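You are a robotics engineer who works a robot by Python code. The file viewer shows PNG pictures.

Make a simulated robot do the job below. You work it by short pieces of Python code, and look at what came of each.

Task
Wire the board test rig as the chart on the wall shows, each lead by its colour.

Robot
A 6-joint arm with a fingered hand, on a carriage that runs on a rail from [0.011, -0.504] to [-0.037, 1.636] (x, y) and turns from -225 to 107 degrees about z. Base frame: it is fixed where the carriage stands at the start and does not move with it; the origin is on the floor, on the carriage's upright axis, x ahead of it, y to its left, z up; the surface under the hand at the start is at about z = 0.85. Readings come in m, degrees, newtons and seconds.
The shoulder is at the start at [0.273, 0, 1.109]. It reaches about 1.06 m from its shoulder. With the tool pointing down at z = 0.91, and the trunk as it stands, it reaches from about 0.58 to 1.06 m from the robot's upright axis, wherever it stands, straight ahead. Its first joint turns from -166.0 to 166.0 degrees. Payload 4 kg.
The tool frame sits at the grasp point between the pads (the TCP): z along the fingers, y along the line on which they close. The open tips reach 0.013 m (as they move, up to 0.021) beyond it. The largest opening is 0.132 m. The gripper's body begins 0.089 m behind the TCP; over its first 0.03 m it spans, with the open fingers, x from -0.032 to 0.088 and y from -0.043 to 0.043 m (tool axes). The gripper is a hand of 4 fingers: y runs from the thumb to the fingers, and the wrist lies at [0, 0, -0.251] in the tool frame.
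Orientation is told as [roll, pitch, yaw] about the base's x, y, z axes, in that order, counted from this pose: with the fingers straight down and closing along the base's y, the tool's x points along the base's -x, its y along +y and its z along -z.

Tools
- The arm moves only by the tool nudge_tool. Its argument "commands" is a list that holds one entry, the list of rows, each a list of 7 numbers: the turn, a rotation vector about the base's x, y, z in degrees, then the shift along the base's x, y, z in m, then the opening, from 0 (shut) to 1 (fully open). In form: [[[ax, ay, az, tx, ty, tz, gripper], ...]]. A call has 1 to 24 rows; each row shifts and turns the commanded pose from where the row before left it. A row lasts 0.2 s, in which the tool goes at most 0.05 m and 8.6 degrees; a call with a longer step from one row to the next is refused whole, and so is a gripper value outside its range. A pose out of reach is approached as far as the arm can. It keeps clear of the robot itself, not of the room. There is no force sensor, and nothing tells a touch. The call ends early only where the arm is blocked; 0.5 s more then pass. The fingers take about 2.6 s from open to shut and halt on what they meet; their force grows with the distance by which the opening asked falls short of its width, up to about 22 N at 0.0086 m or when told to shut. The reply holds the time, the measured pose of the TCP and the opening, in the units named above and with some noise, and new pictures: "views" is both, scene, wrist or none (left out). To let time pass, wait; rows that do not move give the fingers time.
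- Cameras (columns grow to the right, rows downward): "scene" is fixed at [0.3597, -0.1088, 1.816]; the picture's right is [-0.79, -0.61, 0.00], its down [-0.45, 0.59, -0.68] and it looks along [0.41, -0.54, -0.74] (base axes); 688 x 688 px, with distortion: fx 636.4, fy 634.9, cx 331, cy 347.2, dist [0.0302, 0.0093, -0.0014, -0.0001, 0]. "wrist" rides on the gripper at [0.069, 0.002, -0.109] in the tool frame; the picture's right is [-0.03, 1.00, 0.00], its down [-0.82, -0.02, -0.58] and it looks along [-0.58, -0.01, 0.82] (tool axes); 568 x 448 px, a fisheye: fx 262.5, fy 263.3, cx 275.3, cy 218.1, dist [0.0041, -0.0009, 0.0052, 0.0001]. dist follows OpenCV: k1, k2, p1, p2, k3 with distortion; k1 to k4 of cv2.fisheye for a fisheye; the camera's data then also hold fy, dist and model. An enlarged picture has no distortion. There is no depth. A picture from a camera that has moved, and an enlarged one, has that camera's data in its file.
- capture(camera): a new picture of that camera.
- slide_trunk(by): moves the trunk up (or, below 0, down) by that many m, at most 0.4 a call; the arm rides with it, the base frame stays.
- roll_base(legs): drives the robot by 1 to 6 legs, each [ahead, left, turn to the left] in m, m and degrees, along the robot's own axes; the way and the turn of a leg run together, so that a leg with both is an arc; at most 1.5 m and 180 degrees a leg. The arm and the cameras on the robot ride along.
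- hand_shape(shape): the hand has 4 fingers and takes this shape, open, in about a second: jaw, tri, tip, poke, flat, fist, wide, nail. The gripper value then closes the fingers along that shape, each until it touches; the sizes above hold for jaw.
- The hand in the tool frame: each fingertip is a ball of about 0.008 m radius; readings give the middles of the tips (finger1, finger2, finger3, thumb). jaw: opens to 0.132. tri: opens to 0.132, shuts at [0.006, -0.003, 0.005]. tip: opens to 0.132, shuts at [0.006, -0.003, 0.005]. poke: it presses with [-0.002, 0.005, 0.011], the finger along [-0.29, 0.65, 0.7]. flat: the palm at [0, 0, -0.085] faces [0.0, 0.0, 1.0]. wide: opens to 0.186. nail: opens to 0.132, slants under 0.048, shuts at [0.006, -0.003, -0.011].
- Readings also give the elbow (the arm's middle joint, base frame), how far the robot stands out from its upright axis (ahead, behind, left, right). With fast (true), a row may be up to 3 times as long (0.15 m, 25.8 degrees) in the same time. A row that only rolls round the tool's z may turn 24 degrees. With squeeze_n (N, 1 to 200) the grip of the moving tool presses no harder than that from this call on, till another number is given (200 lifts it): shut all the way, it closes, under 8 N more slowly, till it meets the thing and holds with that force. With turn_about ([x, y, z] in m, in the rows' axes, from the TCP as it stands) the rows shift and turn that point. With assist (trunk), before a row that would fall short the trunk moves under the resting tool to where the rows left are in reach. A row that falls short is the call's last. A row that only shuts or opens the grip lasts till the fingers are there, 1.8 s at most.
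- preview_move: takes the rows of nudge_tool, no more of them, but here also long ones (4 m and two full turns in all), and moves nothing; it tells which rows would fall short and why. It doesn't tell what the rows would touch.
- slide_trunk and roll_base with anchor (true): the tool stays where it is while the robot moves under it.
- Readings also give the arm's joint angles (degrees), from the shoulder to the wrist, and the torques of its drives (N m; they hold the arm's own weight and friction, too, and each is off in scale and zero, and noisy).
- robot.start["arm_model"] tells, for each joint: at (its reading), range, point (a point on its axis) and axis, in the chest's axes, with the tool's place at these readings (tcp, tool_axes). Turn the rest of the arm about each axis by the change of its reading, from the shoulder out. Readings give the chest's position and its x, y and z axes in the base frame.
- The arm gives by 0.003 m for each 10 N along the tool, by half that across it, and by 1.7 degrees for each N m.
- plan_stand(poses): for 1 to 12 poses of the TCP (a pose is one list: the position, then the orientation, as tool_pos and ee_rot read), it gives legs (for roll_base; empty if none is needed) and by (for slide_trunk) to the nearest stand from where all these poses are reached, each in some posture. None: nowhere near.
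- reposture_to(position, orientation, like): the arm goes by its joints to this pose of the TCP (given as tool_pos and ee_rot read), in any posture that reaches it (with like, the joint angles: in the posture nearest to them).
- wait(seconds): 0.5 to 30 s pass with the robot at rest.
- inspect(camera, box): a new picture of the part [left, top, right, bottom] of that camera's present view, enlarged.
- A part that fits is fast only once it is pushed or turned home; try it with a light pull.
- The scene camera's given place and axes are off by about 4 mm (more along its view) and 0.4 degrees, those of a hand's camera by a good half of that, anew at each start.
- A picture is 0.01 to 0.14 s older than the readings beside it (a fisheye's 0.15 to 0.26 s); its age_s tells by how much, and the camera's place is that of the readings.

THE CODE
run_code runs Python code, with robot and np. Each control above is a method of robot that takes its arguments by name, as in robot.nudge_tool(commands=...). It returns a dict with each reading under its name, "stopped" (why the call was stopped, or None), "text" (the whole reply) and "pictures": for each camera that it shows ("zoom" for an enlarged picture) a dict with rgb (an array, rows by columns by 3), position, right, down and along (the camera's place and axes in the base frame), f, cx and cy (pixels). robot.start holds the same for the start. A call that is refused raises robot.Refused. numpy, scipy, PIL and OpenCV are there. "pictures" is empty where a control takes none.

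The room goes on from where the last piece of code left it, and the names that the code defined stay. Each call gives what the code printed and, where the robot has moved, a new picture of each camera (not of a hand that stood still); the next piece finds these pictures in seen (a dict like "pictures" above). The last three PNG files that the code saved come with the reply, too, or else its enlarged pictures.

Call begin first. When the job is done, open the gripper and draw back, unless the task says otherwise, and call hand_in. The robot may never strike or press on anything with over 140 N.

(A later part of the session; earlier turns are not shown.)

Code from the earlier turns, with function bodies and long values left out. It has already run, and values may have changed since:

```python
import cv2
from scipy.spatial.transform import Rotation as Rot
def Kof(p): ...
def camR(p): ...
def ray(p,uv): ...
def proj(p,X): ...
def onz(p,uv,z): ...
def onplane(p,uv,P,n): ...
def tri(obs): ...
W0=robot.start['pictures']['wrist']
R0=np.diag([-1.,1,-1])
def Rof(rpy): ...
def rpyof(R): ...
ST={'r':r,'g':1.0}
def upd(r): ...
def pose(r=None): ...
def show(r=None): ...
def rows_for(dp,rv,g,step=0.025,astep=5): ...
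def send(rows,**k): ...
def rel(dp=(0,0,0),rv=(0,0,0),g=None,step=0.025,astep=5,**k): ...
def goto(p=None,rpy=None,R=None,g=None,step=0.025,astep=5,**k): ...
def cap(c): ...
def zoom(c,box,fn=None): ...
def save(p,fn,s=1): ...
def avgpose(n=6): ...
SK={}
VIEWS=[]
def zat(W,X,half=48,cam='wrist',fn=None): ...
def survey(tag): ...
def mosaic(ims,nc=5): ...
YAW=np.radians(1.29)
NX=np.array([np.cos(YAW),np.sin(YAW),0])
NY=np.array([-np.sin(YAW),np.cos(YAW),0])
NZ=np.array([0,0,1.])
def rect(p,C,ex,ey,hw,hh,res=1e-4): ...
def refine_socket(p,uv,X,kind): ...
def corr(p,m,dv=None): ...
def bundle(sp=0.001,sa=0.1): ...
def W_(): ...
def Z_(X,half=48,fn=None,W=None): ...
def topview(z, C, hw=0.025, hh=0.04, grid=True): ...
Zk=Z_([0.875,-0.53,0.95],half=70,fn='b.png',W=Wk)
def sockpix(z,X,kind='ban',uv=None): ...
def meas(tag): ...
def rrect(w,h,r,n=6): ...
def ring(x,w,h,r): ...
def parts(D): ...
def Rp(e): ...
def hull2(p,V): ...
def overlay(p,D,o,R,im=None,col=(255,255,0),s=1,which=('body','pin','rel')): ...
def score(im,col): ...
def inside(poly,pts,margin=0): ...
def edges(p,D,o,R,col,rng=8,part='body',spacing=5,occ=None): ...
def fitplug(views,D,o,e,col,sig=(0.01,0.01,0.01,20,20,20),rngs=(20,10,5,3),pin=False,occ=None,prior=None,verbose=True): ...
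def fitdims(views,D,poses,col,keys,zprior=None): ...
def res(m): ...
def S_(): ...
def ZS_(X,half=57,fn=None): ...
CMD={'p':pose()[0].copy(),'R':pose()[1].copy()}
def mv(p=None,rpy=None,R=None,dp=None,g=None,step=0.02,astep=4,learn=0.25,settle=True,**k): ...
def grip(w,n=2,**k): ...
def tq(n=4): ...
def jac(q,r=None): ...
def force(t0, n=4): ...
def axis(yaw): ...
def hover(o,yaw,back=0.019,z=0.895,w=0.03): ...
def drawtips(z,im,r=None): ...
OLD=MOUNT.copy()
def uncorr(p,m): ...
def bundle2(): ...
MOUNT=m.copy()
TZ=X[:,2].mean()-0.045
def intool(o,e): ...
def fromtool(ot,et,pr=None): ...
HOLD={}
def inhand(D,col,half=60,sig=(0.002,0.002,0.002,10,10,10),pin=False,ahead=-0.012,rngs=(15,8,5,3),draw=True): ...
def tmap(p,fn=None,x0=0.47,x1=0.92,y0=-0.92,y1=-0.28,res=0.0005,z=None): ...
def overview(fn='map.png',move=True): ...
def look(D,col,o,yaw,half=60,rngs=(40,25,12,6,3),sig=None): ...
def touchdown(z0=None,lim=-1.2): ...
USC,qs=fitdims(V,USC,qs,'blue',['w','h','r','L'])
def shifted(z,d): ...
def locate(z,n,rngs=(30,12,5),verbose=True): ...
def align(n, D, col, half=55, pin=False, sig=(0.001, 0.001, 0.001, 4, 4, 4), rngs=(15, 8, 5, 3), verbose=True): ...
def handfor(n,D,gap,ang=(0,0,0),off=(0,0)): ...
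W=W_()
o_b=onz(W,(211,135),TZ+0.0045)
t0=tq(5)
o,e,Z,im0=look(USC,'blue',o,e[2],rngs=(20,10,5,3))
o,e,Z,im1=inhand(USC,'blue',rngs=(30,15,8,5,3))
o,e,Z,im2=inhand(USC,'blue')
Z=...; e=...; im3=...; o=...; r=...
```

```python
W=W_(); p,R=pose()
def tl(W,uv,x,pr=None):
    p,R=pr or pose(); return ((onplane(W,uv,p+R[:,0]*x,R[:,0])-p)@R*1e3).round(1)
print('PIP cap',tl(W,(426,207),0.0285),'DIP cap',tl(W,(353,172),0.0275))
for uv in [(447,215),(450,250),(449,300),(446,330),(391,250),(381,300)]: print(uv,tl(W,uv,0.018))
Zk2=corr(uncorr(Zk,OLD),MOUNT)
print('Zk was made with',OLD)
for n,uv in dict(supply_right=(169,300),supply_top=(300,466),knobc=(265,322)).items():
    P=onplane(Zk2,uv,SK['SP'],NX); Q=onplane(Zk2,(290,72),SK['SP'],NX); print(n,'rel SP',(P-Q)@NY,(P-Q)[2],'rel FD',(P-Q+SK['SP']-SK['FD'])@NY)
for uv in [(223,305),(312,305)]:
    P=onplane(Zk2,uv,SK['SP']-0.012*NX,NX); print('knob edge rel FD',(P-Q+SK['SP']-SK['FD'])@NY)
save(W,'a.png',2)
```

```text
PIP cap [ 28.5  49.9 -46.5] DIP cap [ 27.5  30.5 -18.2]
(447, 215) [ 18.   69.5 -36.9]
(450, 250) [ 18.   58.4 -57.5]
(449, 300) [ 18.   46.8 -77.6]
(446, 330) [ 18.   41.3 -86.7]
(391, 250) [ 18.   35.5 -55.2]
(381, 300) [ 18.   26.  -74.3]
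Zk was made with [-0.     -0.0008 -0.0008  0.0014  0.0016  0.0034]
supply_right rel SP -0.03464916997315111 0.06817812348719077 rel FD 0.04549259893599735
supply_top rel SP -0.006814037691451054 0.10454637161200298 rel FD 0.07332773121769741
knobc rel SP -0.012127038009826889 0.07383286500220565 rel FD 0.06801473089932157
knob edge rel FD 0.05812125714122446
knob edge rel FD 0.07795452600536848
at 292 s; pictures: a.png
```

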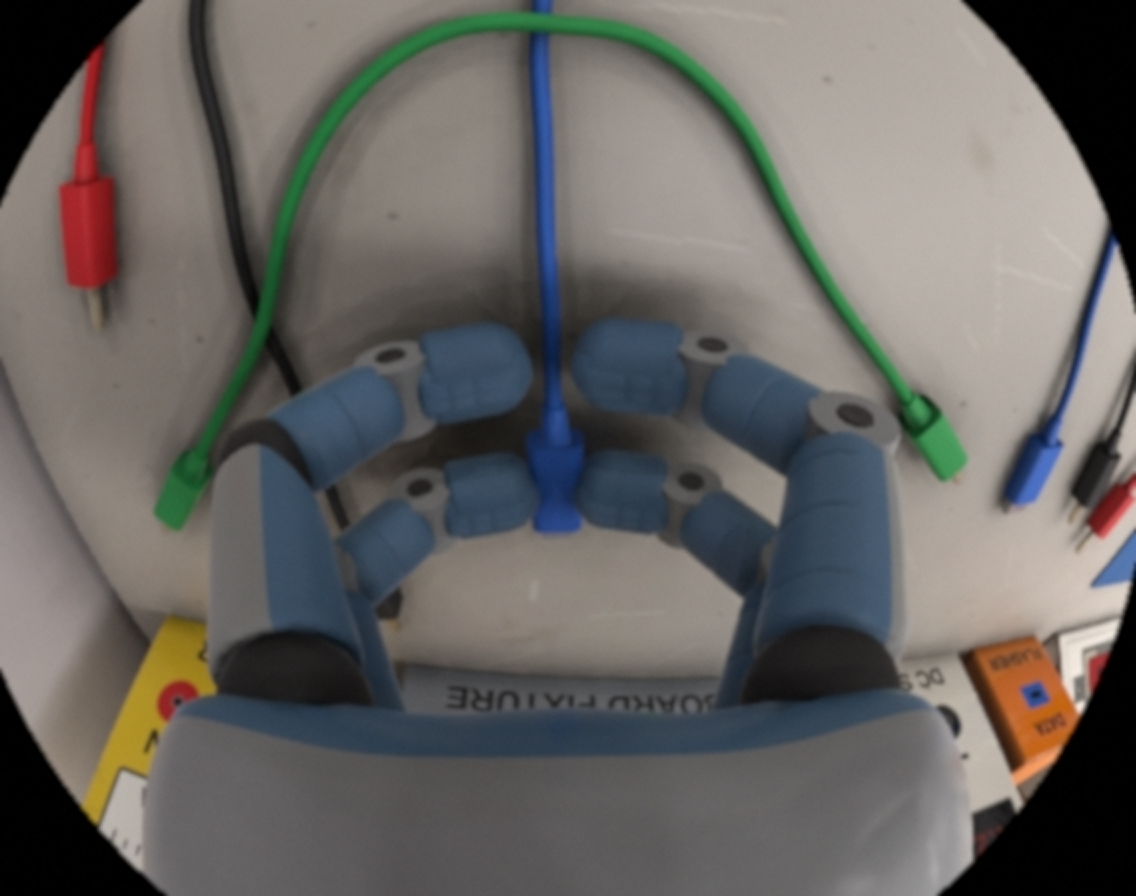

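```python
ims=[]
mv(dp=[0.025,0.025,0.004],step=0.005); o,e,Z,im=inhand(USC,'blue'); ims.append(im)
mv([0.795,-0.635,0.862],[0,0,8],step=0.005); o,e,Z,im=inhand(USC,'blue'); ims.append(im)
mv([0.82,-0.604,0.862],[0,0,1.3],step=0.005); o,e,Z,im=inhand(USC,'blue'); ims.append(im)
save(np.hstack(ims),'a.png')
```

```text
in hand [-31.5   0.7  -8.1] [ 0.1 -1.4 -0. ] world [ 0.7987 -0.6596  0.8662] [-0.  -1.4  9.6] n 71 res 0.21
in hand [-31.9   0.7  -7.1] [ 0.7 -1.4  0.1] world [ 0.8267 -0.6296  0.8694] [ 0.6 -1.3  8.1] n 71 res 0.20
Traceback (most recent call last):
  File "code22", line 9, in inhand
    o,e,E,rr=fitplug([Z],D,o,e,col,sig=sig,pin=pin,rngs=rngs,verbose=False)
             ~~~~~~~^^^^^^^^^^^^^^^^^^^^^^^^^^^^^^^^^^^^^^^^^^^^^^^^^^^^^^^
  File "code16", line 82, in fitplug
    s=least_squares(full,x,x_scale=np.r_[[1e-3]*3,[1]*3]); x=s.x
  File "code16", line 80, in full
    r=res(x); c=max(rng/6,0.5); r=np.sign(r)*c*np.sqrt(np.log1p((r/c)**2))
  File "code16", line 78, in res
    return np.concatenate(out)
           ~~~~~~~~~~~~~~^^^^^
ValueError: need at least one array to concatenate
at 300 s; pictures: scene, wrist, 660_zoom.png, 664_zoom.png, 668_zoom.png
```

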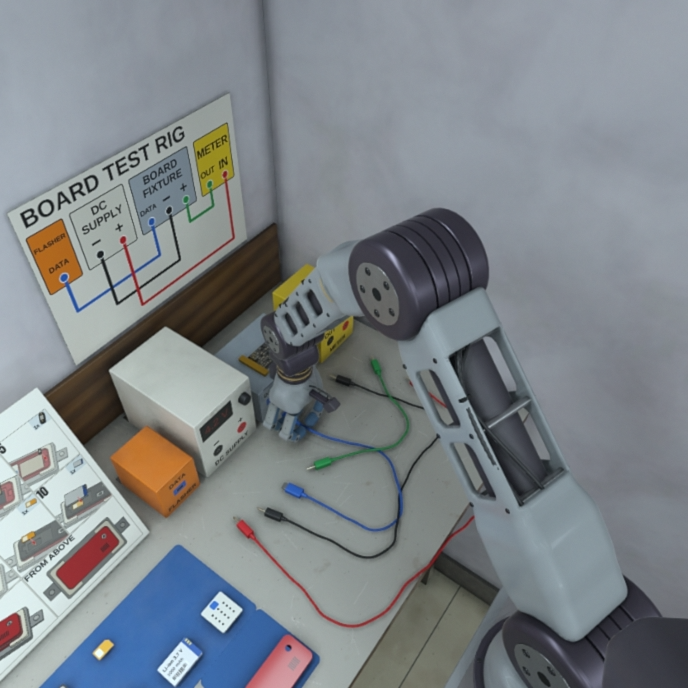

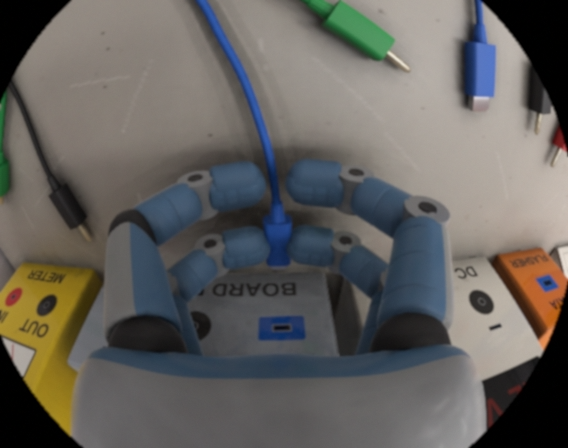

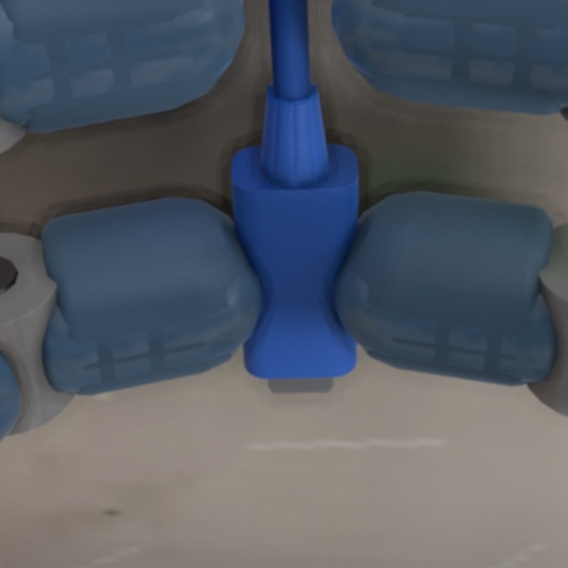

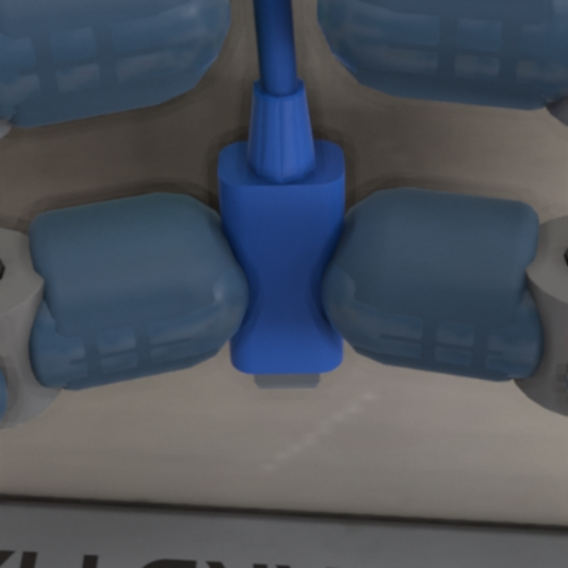

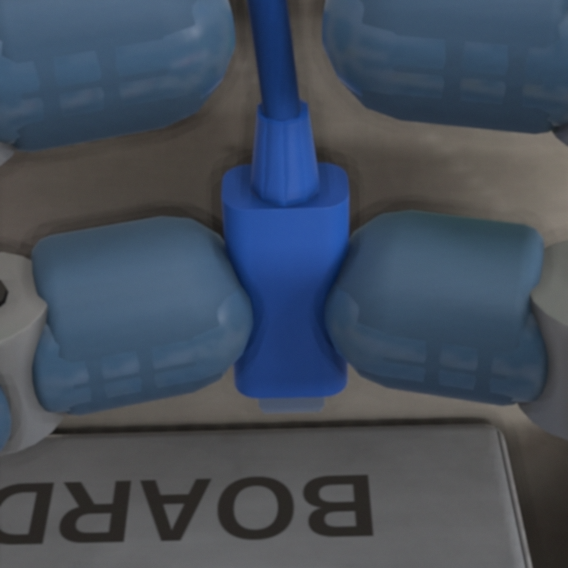

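```python
cs=[];Rs=[]
for Wv,rv in [(v['W'],v['r']) for v in VIEWS]+[(W0,robot.start)]:
    p,R=pose(rv); cs.append((Wv['position']-p)@R); Rs.append(R.T@camR(Wv))
print(np.array(cs)*1e3)
CT=np.median(cs,0); RT=Rot.from_matrix(np.array(Rs)).mean().as_matrix()
CT=CT+RT@MOUNT[:3]; RT=RT@Rot.from_rotvec(MOUNT[3:]).as_matrix()
def toolof(z):
    R=camR(z)@RT.T; return np.array(z['position'])-R@CT,R
def intool(o,e,z=None):
    p,R=pose() if z is None else toolof(z); return (o-p)@R, Rot.from_matrix((R@R0.T).T@Rp(e)).as_euler('xyz',degrees=True)
def inhand(D,col,half=60,sig=(0.002,0.002,0.002,10,10,10),pin=False,ahead=-0.012,rngs=(15,8,5,3),verbose=True):
    W=W_(); o,e=fromtool(HOLD['o'],HOLD['e'],toolof(W)); Z=Z_(o+Rp(e)[:,0]*ahead,half=half,W=W); o,e=fromtool(HOLD['o'],HOLD['e'],toolof(Z))
    try: o,e,E,rr=fitplug([Z],D,o,e,col,sig=sig,pin=pin,rngs=rngs,verbose=False)
    except ValueError:
        save(overlay(Z,D,o,Rp(e)),'fail.png'); raise RuntimeError('plug not found')
    HOLD['o'],HOLD['e']=intool(o,e,Z); HOLD['n']=len(rr)
    if verbose: print('in hand',(HOLD['o']*1e3).round(1),HOLD['e'].round(1),'world',o,e.round(1),'n',len(rr),'res %.2f'%np.median(abs(rr)))
    return o,e,Z,overlay(Z,D,o,Rp(e))
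def align(n,D,col,half=55,pin=False,sig=(0.001,0.001,0.001,4,4,4),rngs=(12,8,5,3),verbose=True):
    o,e,Z,im=inhand(D,col,half,sig,pin,0.0,rngs,verbose=False)
    d,P=locate(Z,n,verbose=verbose)
    tip=o+d+Rp(e)[:,0]*D['pl']; v=tip-SK[n]; off=np.array([v@NX,v@NY,v[2]]); ang=e-[0,0,np.degrees(YAW)]
    if verbose: print('  in hand',(HOLD['o']*1e3).round(1),HOLD['e'].round(1),'n',HOLD['n'],'| tip (along,left,up) mm',(off*1e3).round(2),'ang',ang.round(1))
    for u in proj(shifted(Z,d),P): cv2.circle(im,tuple(np.round(u).astype(int)),0,(0,255,255),-1)
    HOLD['Z']=Z;HOLD['d']=d;HOLD['w']=(o+d,e)
    return off,ang,im
HOLD['o']=np.array([-0.032,0,-0.0075])
o,e,Z,im1=inhand(USC,'blue')
p,R=handfor('FD',USC,0.012,ang=(0,-2,0)); mv(p,R=R,step=0.005); show()
off,ang,im2=align('FD',USC,'blue')
off,ang,im3=align('FD',USC,'blue')
save(np.hstack([im1,im2]),'a.png')
```

```text
[[  68.2413    1.7471 -109.9266]
 [  68.7666    2.3419 -110.0251]
 [  67.7491    3.0973 -110.0452]
 [  67.2889    1.7457 -108.6941]
 [  69.1903    2.61   -110.0857]
 [  68.1161    3.2243 -108.4733]
 [  67.        1.7904 -109.097 ]]
in hand [-33.1   0.6  -7.8] [ 0.  -1.1  0.2] world [ 0.854  -0.6028  0.8687] [ 0.1 -1.3  1.3] n 70 res 0.16
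t 301.7 p [0.8272, -0.6021, 0.8873] rpy [0.0, -0.9, 1.1] w 0.0082 q [16.9, 39.4, 0.0, 103.0, 0.5, 36.8, -107.7]
  face fix mm [ 0.17 -1.77 -0.82] n 306 res 0.18 sd [0.06 0.01 0.05]
  in hand [-33.9   0.6  -7.2] [ 0.3 -2.2  0.2] n 75 | tip (along,left,up) mm [-13.63   1.29  -1.07] ang [ 0.3 -3.1  0.1]
  face fix mm [ 0.17 -1.77 -0.82] n 306 res 0.18 sd [0.06 0.01 0.05]
  in hand [-34.    0.5  -7.1] [ 0.3 -2.3  0.2] n 77 | tip (along,left,up) mm [-13.52   1.25  -1.16] ang [ 0.3 -3.3  0.1]
at 302 s; pictures: scene, wrist, a.png
```

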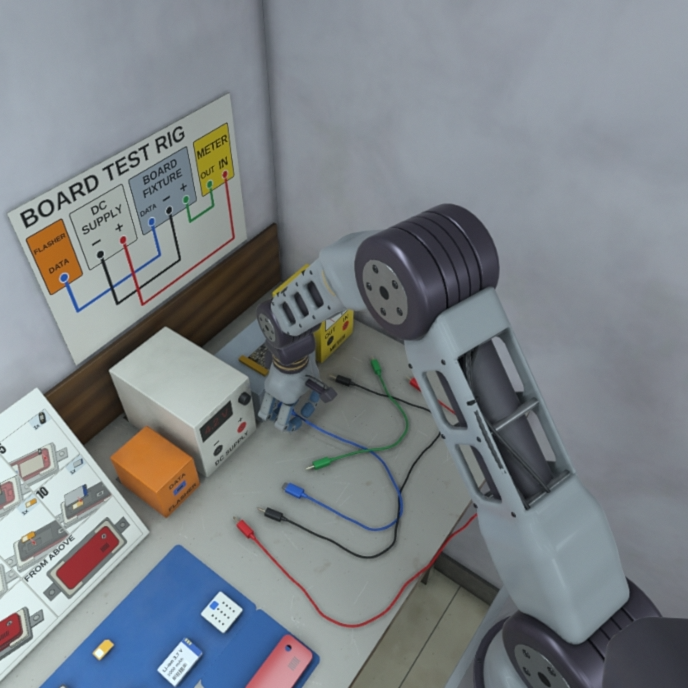

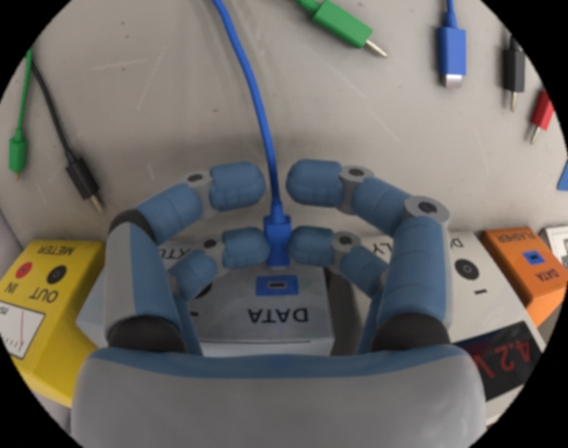

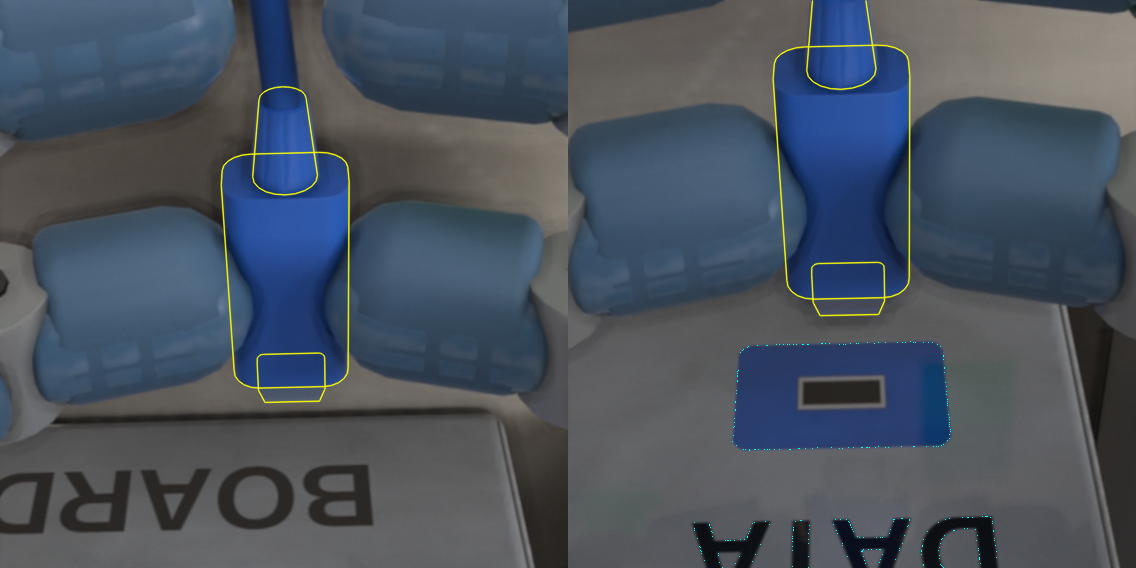

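```python
HOLD['o']=np.array([-0.0337,0.00055,-0.0073]); HOLD['e']=np.array([0.2,-2.0,0.2])
def where(n,D,half=55,verbose=True):
    W=W_(); o,e=fromtool(HOLD['o'],HOLD['e'],toolof(W)); Z=Z_(o+Rp(e)[:,0]*0.004,half=half,W=W); o,e=fromtool(HOLD['o'],HOLD['e'],toolof(Z))
    d,P=locate(Z,n,verbose=False)
    tip=o+d+Rp(e)[:,0]*D['pl']; v=tip-SK[n]; off=np.array([v@NX,v@NY,v[2]]); ang=e-[0,0,np.degrees(YAW)]
    if verbose: print('  tip (along,left,up) mm',(off*1e3).round(2),'ang',ang.round(1),'face pts',len(P),'fix',(d*1e3).round(1))
    im=overlay(Z,D,o,Rp(e)); HOLD['Z']=Z;HOLD['d']=d;HOLD['w']=(o+d,e)
    return off,ang,im
def fv(v): return v[0]*NX+v[1]*NY+v[2]*NZ
def servo(n,D,gap,tol=0.0004,tgt=(0,0),it=10,fn=None,gain=0.7,atol=0.0008):
    fn=fn or (lambda: where(n,D))
    for i in range(it):
        off,ang,im=fn(); err=np.array([-gap,tgt[0],tgt[1]])-off
        if abs(err[1])<tol and abs(err[2])<tol and abs(err[0])<atol: break
        if i==it-1: print('not converged'); break
        g=np.where(abs(err)>0.002,1.0,gain); g[0]=1.0 if abs(err[0])>0.002 else 0.5
        mv(dp=fv(err*g),step=0.004,learn=0)
    return off,ang,im
off,ang,im1=servo('FD',USC,0.005,tol=0.0007)
off,ang,im2=servo('FD',USC,0.002,tol=0.00035)
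save(np.hstack([im1,im2]),'a.png'); save(HOLD['Z']['rgb'][130:430,134:434],'b.png',3)
```

```text
tip (along,left,up) mm [-13.79   1.26  -1.08] ang [ 0.2 -2.9  0.1] face pts 376 fix [ 0.2 -1.8 -0.9]
  tip (along,left,up) mm [-4.34  0.19 -0.53] ang [ 0.3 -3.   0. ] face pts 342 fix [0.5 1.3 0. ]
  tip (along,left,up) mm [-4.33  0.19 -0.53] ang [ 0.3 -3.   0. ] face pts 334 fix [0.5 1.3 0. ]
  tip (along,left,up) mm [-1.49  0.37  0.95] ang [ 0.3 -2.9  0. ] face pts 304 fix [ 0.4  0.3 -0.1]
  tip (along,left,up) mm [-2.29 -0.23  0.95] ang [ 0.3 -3.   0.1] face pts 309 fix [-0.1  0.7  0.2]
  tip (along,left,up) mm [-0.91 -0.45 -0.63] ang [ 0.3 -2.9  0. ] face pts 309 fix [-0.4 -0.3 -0.8]
  tip (along,left,up) mm [-2.25 -0.29 -0.6 ] ang [ 0.2 -2.9  0. ] face pts 312 fix [-1.  -0.6 -0.7]
  tip (along,left,up) mm [-2.31 -0.26 -0.66] ang [ 0.2 -2.8  0. ] face pts 312 fix [-1.  -0.6 -0.7]
  tip (along,left,up) mm [-2.34 -0.27  0.31] ang [ 0.2 -2.9  0. ] face pts 313 fix [0.  0.6 0.8]
at 309 s; pictures: scene, wrist, a.png, b.png
```

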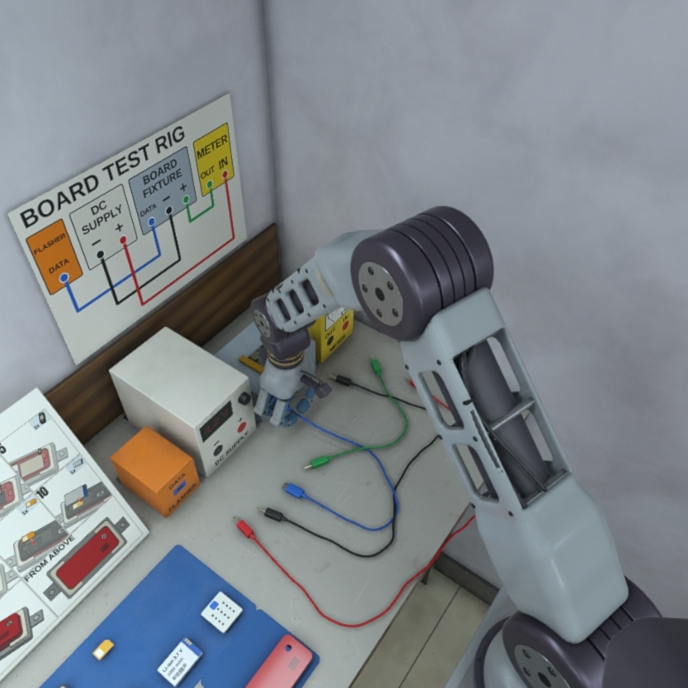

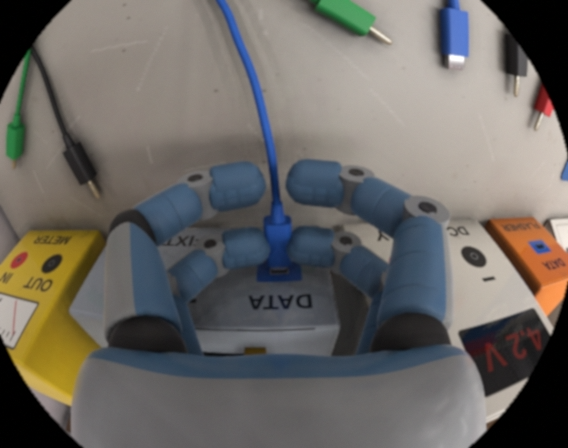

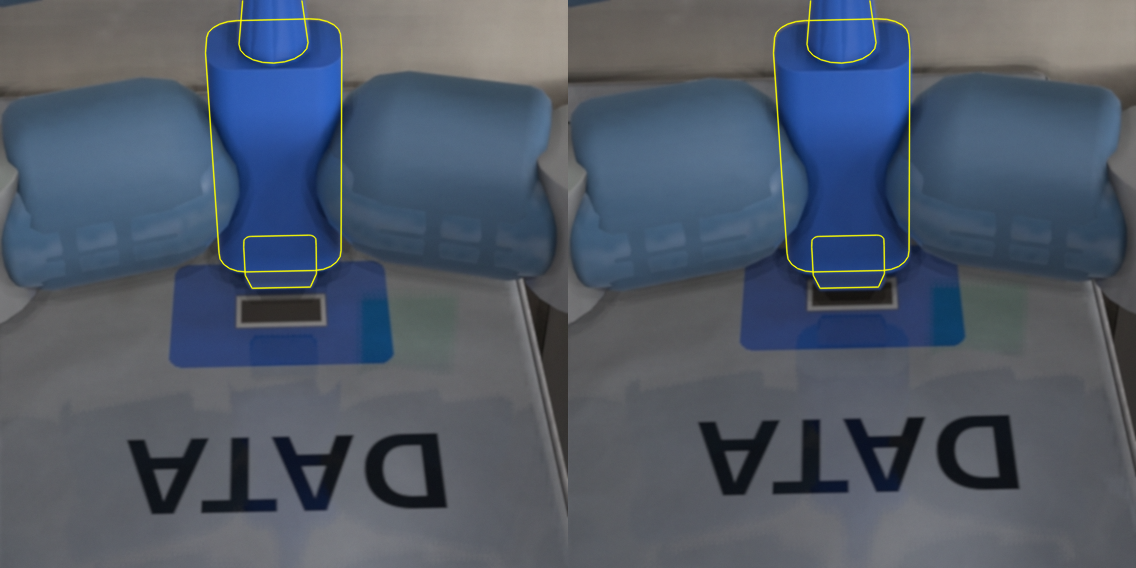

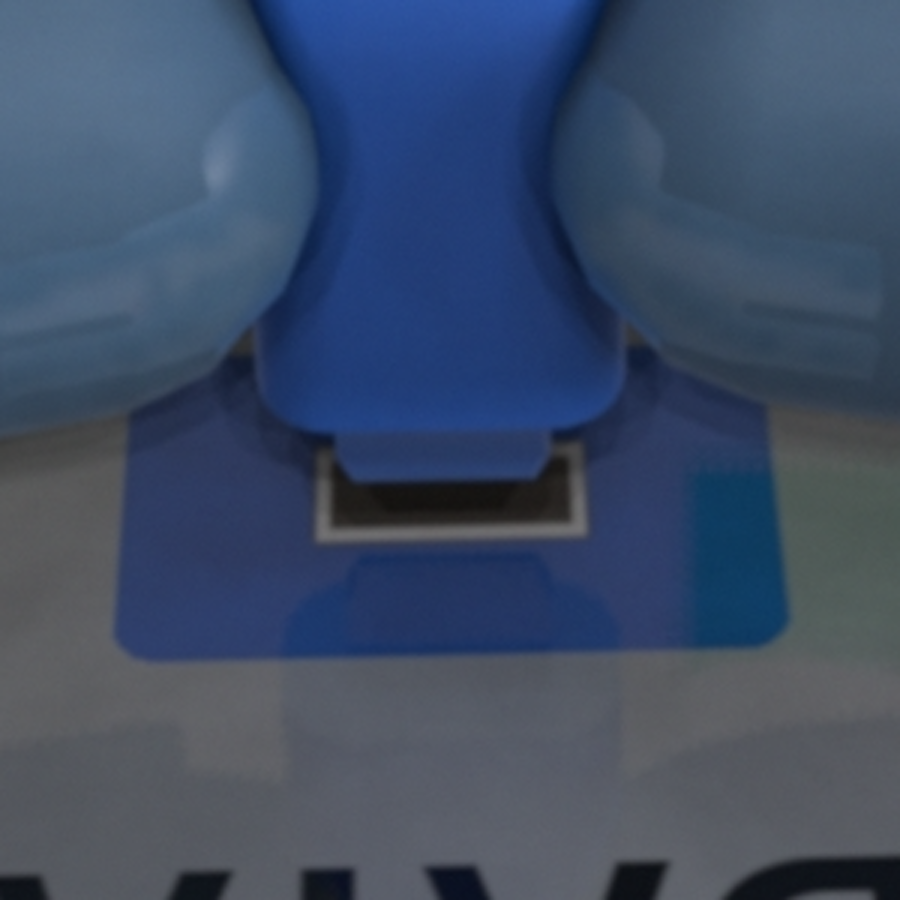

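```python
t0=tq(8); ims=[]
def fsock(t0,n=4):
    F=force(t0,n); return np.array([F@NX,F@NY,F[2]])
for i in range(12):
    c=np.array([0.0012,0,0])
    if off[0]<0.0005: c[1:]=-0.5*off[1:]*(abs(off[1:])>0.0003)
    mv(dp=fv(c),learn=0); F=fsock(t0); print(i,'F',F.round(1),end=''); off,ang,im=where('FD',USC); ims.append(im[:400,84:484])
    if F[0]>6 or off[0]>0.0065: break
save(mosaic(ims[-8:],4),'a.png')
```

```text
0 F [0.2 0.1 0.2]  tip (along,left,up) mm [-1.15  0.54  0.33] ang [ 0.2 -2.9  0. ] face pts 303 fix [ 0.7  0.6 -0.5]
1 F [1.2 0.3 0.3]  tip (along,left,up) mm [0.01 0.28 0.16] ang [ 0.3 -2.9  0. ] face pts 297 fix [-0.4 -0.4 -0.6]
2 F [ 0.9 -0.2  1. ]  tip (along,left,up) mm [ 0.06  0.37 -0.08] ang [ 0.3 -2.8  0. ] face pts 297 fix [-0.4 -0.4 -0.6]
3 F [3.  0.5 1.2]  tip (along,left,up) mm [1.54 0.42 0.52] ang [ 0.3 -2.9 -0.1] face pts 278 fix [-0.1 -0.6  0.8]
4 F [4.7 0.7 1.6]  tip (along,left,up) mm [2.53 0.54 0.9 ] ang [ 0.3 -2.8  0. ] face pts 278 fix [-1.  -0.1 -0.2]
5 F [6.2 1.  0.8]  tip (along,left,up) mm [3.03 0.6  0.46] ang [ 0.3 -2.8  0. ] face pts 274 fix [-1.  -0.1 -0.1]
at 326 s; pictures: scene, wrist, a.png
```

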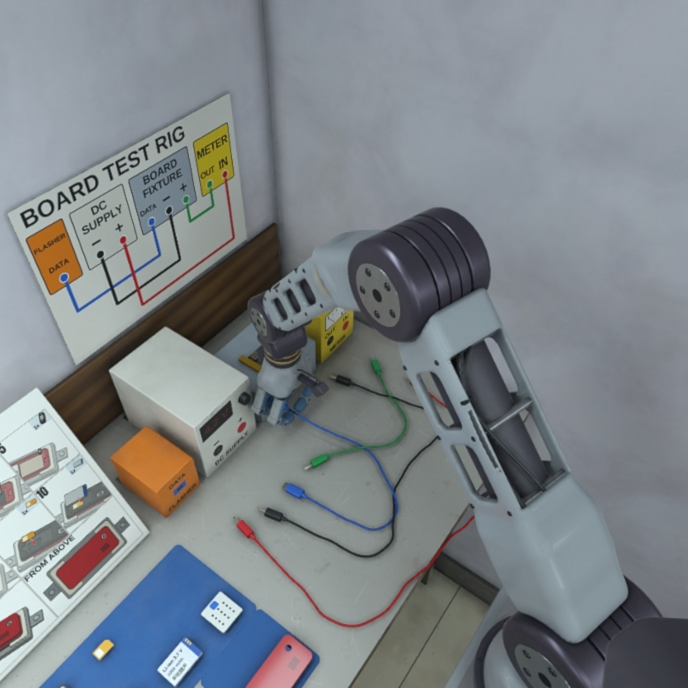

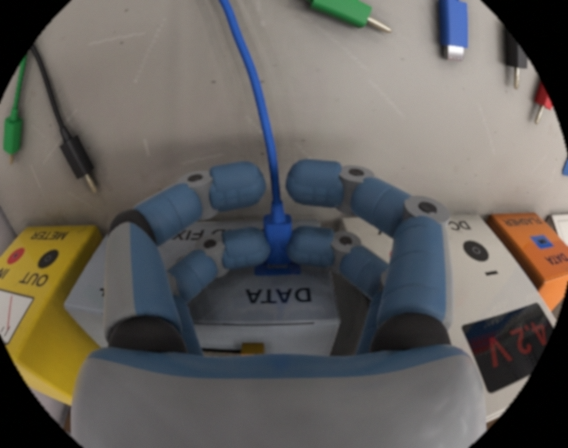

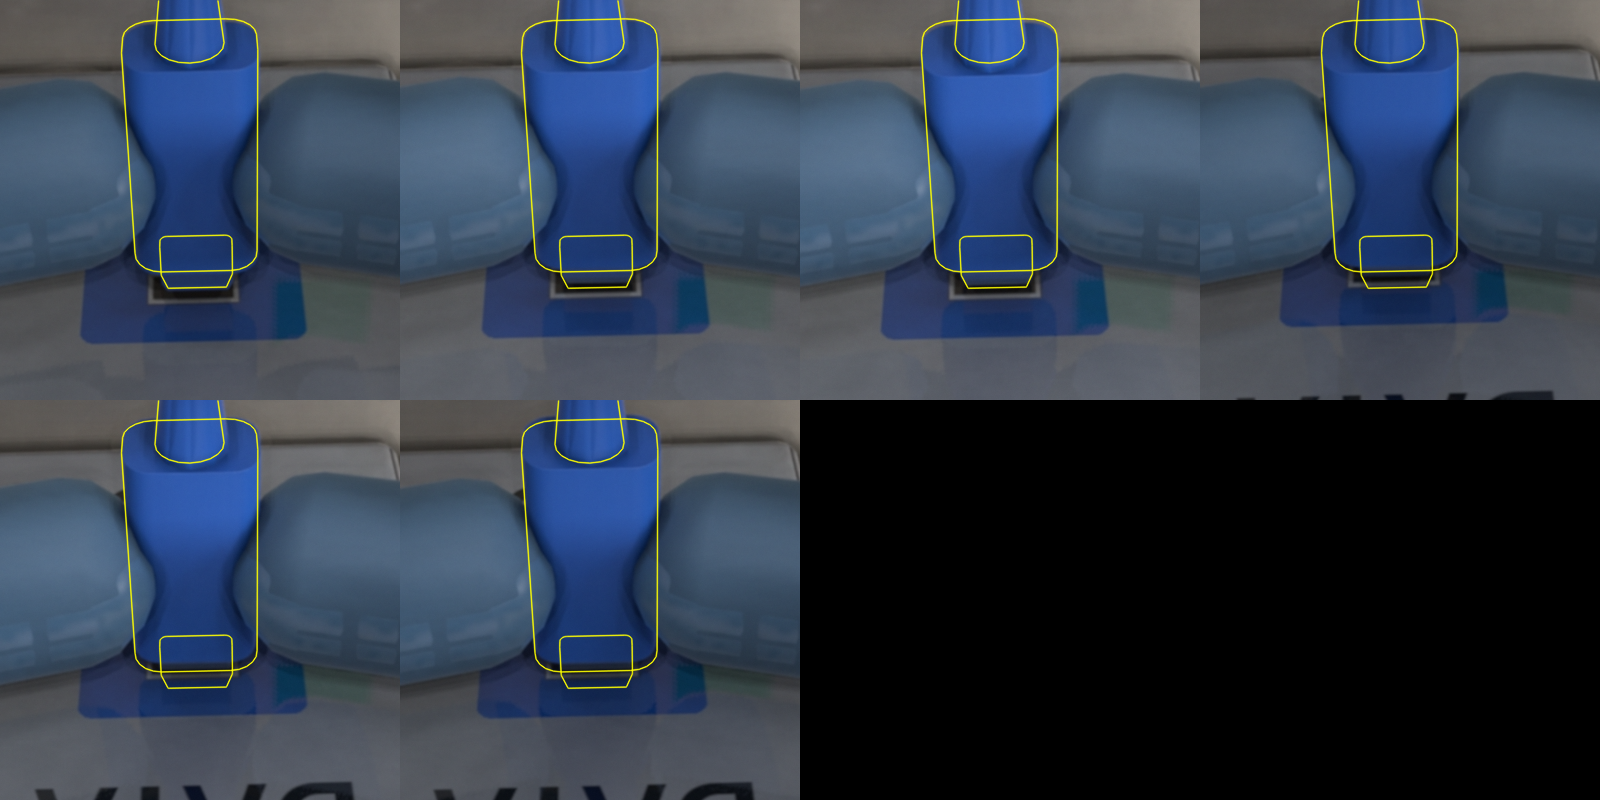

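```python
off,ang,im=where('FD',USC); Z=HOLD['Z']; save(np.clip(Z['rgb'][0:400,84:484].astype(float)*1.7,0,255).astype(np.uint8),'a.png',2.5)
zs=ZS_(SK['FD']-0.01*NX); o,e=HOLD['w']; save(overlay(zs,USC,o,Rp(e)),'b.png')
print(ST['r']['fingertips'],ST['r']['grip_width'],fsock(t0))
```

```text
tip (along,left,up) mm [3.03 0.6  0.45] ang [ 0.3 -2.8  0. ] face pts 273 fix [-1.  -0.1 -0.1]
[[0.0185, 0.0128, -0.0111], [-0.0186, 0.0125, -0.0112], [-0.0179, -0.0125, -0.0106], [0.0179, -0.0119, -0.0113]] 0.0082 [6.1415 0.9214 0.9703]
at 328 s; pictures: scene, wrist, a.png, b.png
```

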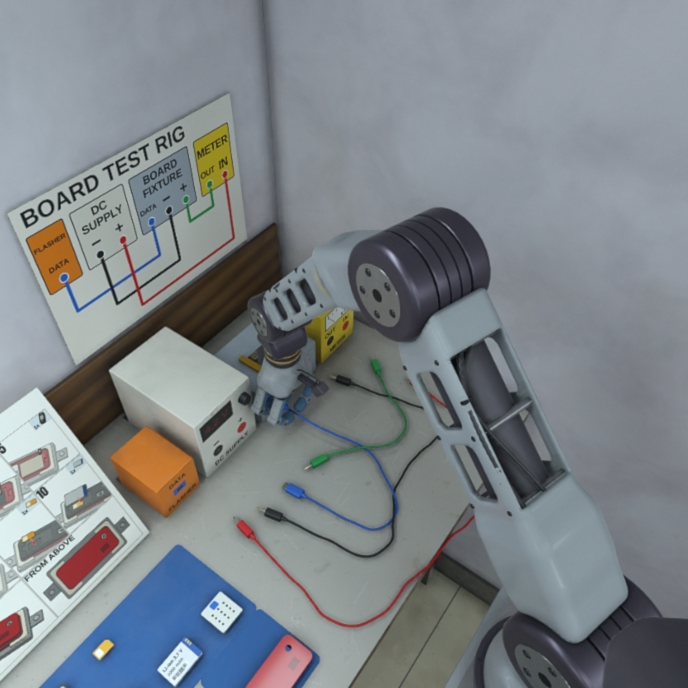

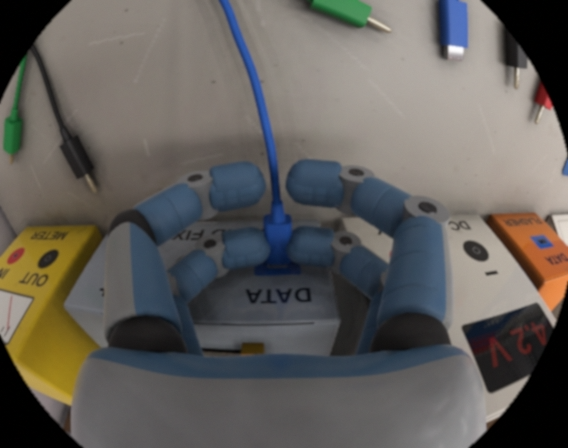

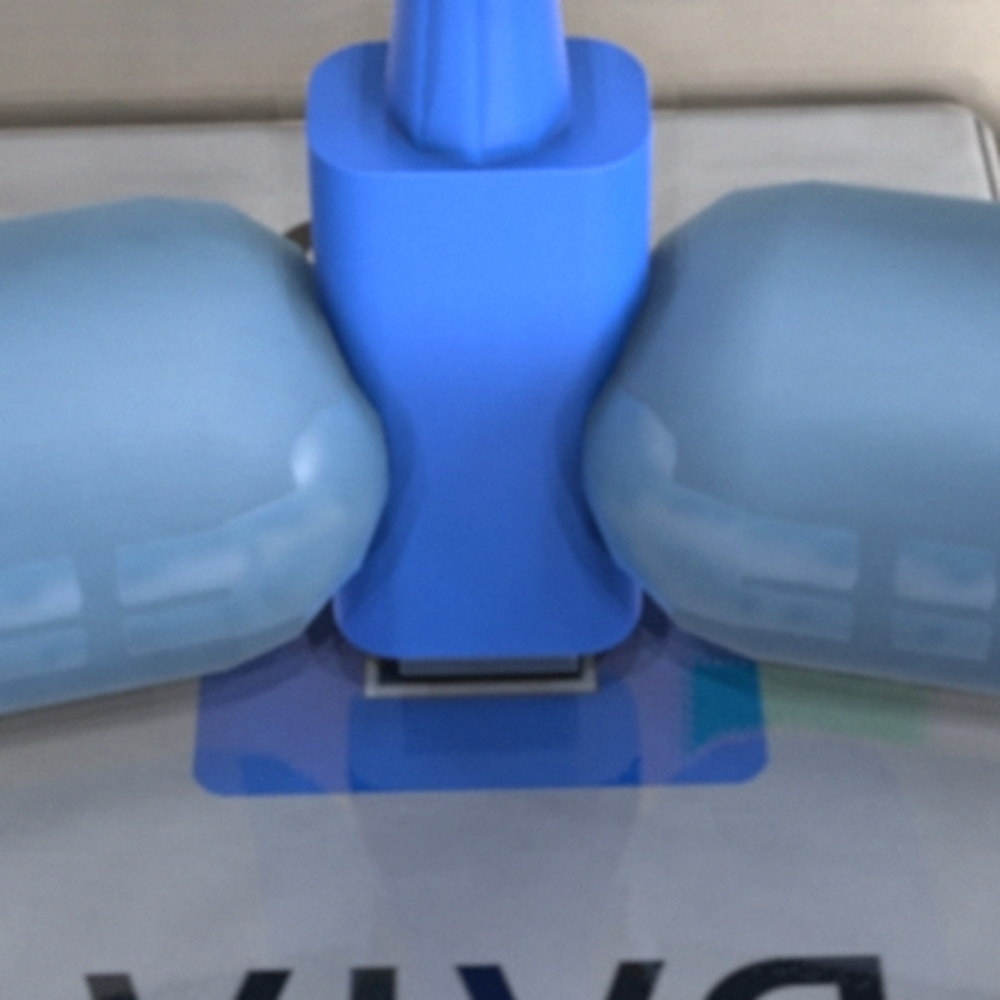

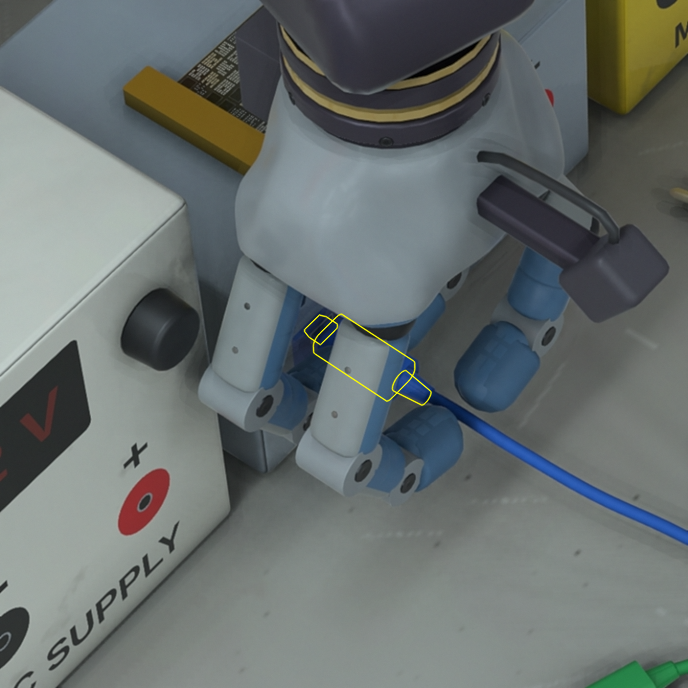

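```python
def faceview(n,D,Z=None,d=None,gain=1.6):
    Z=shifted(Z or HOLD['Z'],HOLD['d'] if d is None else d); im=rect(Z,SK[n],-NY,-NZ,0.014,0.014,0.00007)
    im=np.clip(im*gain,0,255).astype(np.uint8); h,w=im.shape[:2]
    for g in (0,2,4,8):
        P=onplane(Z,proj(Z,SK[n]+NZ*D['h']/2-NX*g*1e-3),SK[n],NX); k=int(round(h//2-(P-SK[n])[2]/0.00007))
        cv2.line(im,(w//2+60,k),(w//2+130,k),(255,255,0),1); cv2.putText(im,str(g),(w//2+135,k+4),0,0.45,(255,255,0),1)
    return im
ims=[faceview('FD',USC)]
for i in range(5):
    c=np.array([0.0013,-0.0005 if i==0 else 0,-0.0004 if i==0 else 0])
    mv(dp=fv(c),learn=0); F=fsock(t0,3); print(i,'F',F.round(1),end=''); off,ang,im=where('FD',USC); ims.append(faceview('FD',USC))
    if F[0]>11: break
save(mosaic(ims[-6:],3),'a.png'); save(im,'b.png')
```

```text
LARGE ERR [-0.0043  0.0027  0.0016] [0.1215 0.0101 0.0197]
0 F [ 7.3 -0.2  0.1]  tip (along,left,up) mm [4.14 0.15 0.07] ang [ 0.3 -2.8  0.1] face pts 259 fix [ 0.9 -0.   0.7]
1 F [ 8.5 -1.1 -0.2]  tip (along,left,up) mm [ 4.85  0.01 -0.51] ang [ 0.5 -2.8  0. ] face pts 263 fix [ 1.1 -0.2  0.1]
2 F [ 9.1 -1.6  0.5]  tip (along,left,up) mm [ 6.2  -0.07 -0.07] ang [ 0.4 -2.9  0.1] face pts 263 fix [ 0.3  0.1 -0.1]
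3 F [ 8.4 -1.5  0.1]  tip (along,left,up) mm [ 7.79 -0.17 -0.63] ang [ 0.4 -2.9  0.1] face pts 277 fix [-0.9 -0.6  0. ]
4 F [ 9.3 -2.5 -0. ]  tip (along,left,up) mm [ 8.17 -0.48 -1.11] ang [ 0.4 -2.9  0.2] face pts 280 fix [-0.8 -0.6  0.1]
at 338 s; pictures: scene, wrist, a.png, b.png
```

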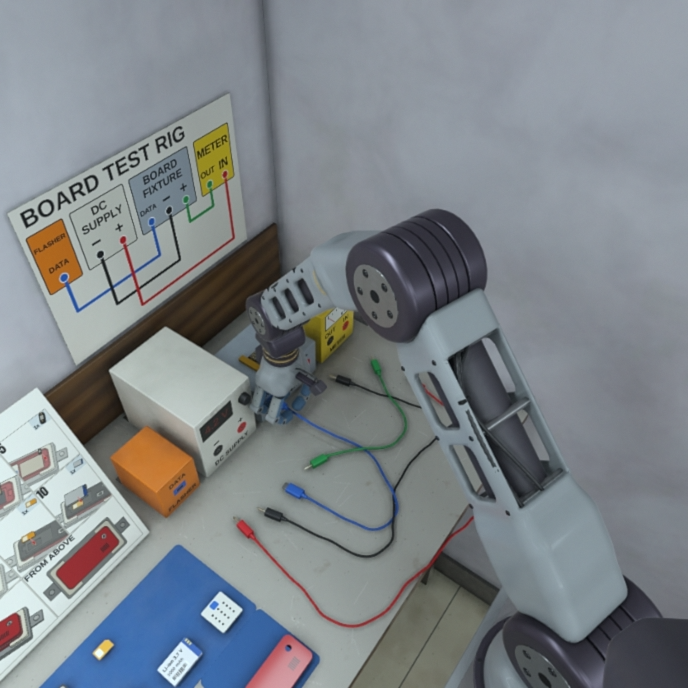

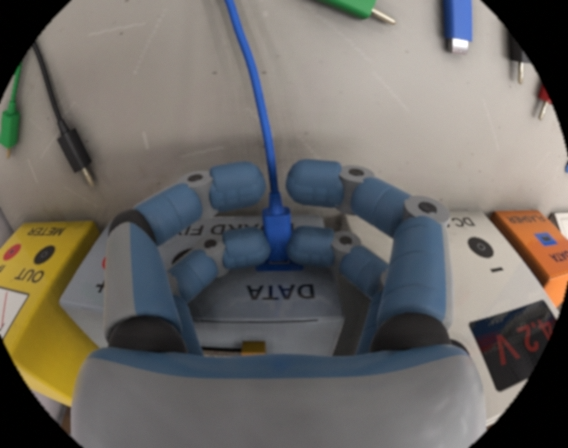

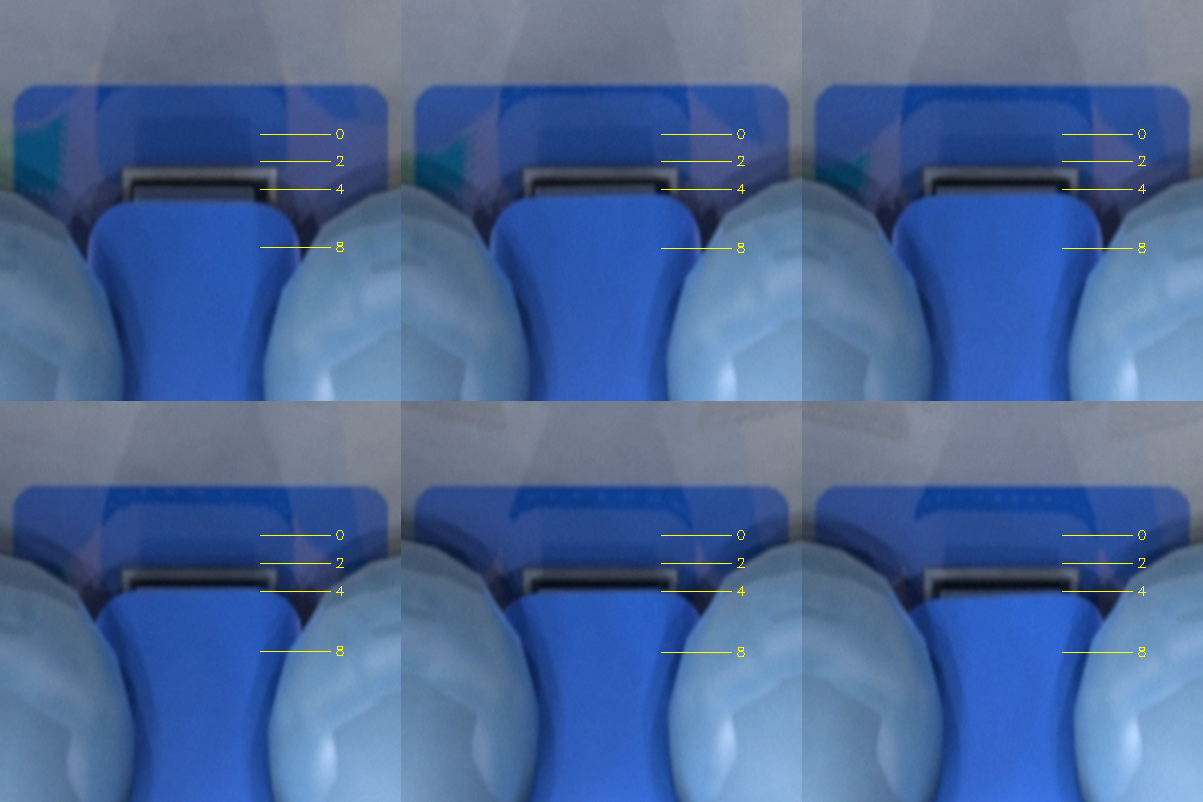

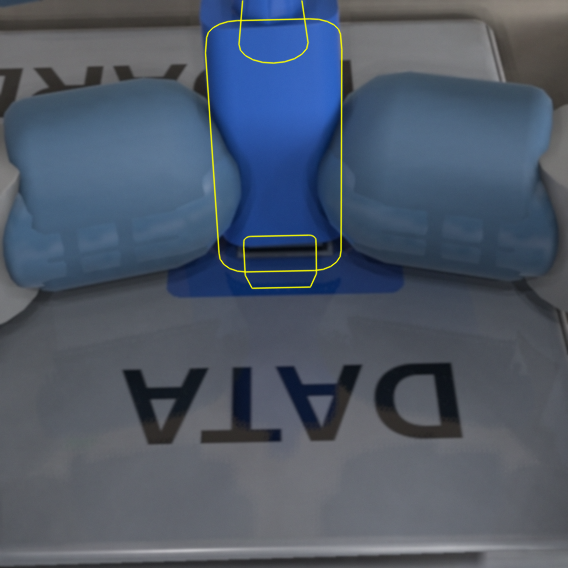

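```python
mv(dp=fv([-0.002,0.0007,0.0003]),learn=0); print(fsock(t0,3))
off,ang,im=where('FD',USC); d=HOLD['d']
HOLD['o']=np.array([-0.029,0.0005,-0.0065]); HOLD['e']=np.array([0,-5,0.])
o,e,Z,im=inhand(USC,'blue',half=55,ahead=-0.008,rngs=(25,12,6,3)); d,P=locate(Z,'FD')
v=o+d+Rp(e)[:,0]*USC['pl']-SK['FD']; print('tip',np.array([v@NX,v@NY,v[2]])*1e3)
save(np.hstack([np.clip(im*1.5,0,255).astype(np.uint8),np.clip(Z['rgb']*1.5,0,255).astype(np.uint8)]),'a.png',1.5)
zs=ZS_(SK['FD']-0.01*NX); save(overlay(zs,USC,o+d,Rp(e))[200:550,200:550],'b.png',2.5)
```

```text
[ 7.2104 -0.4637  0.3845]
  tip (along,left,up) mm [ 8.19 -0.05 -0.65] ang [ 0.4 -2.9  0.1] face pts 286 fix [-0.8 -0.6  0. ]
in hand [-29.1   0.7  -7.8] [ 0.2 -3.1  1.1] world [ 0.8778 -0.6012  0.8953] [ 0.4 -4.   2.2] n 80 res 0.29
  face fix mm [-0.81 -0.61  0.02] n 261 res 0.14 sd [0.05 0.01 0.05]
tip [ 3.5629  0.1807 -0.0638]
at 340 s; pictures: scene, wrist, a.png, b.png
```

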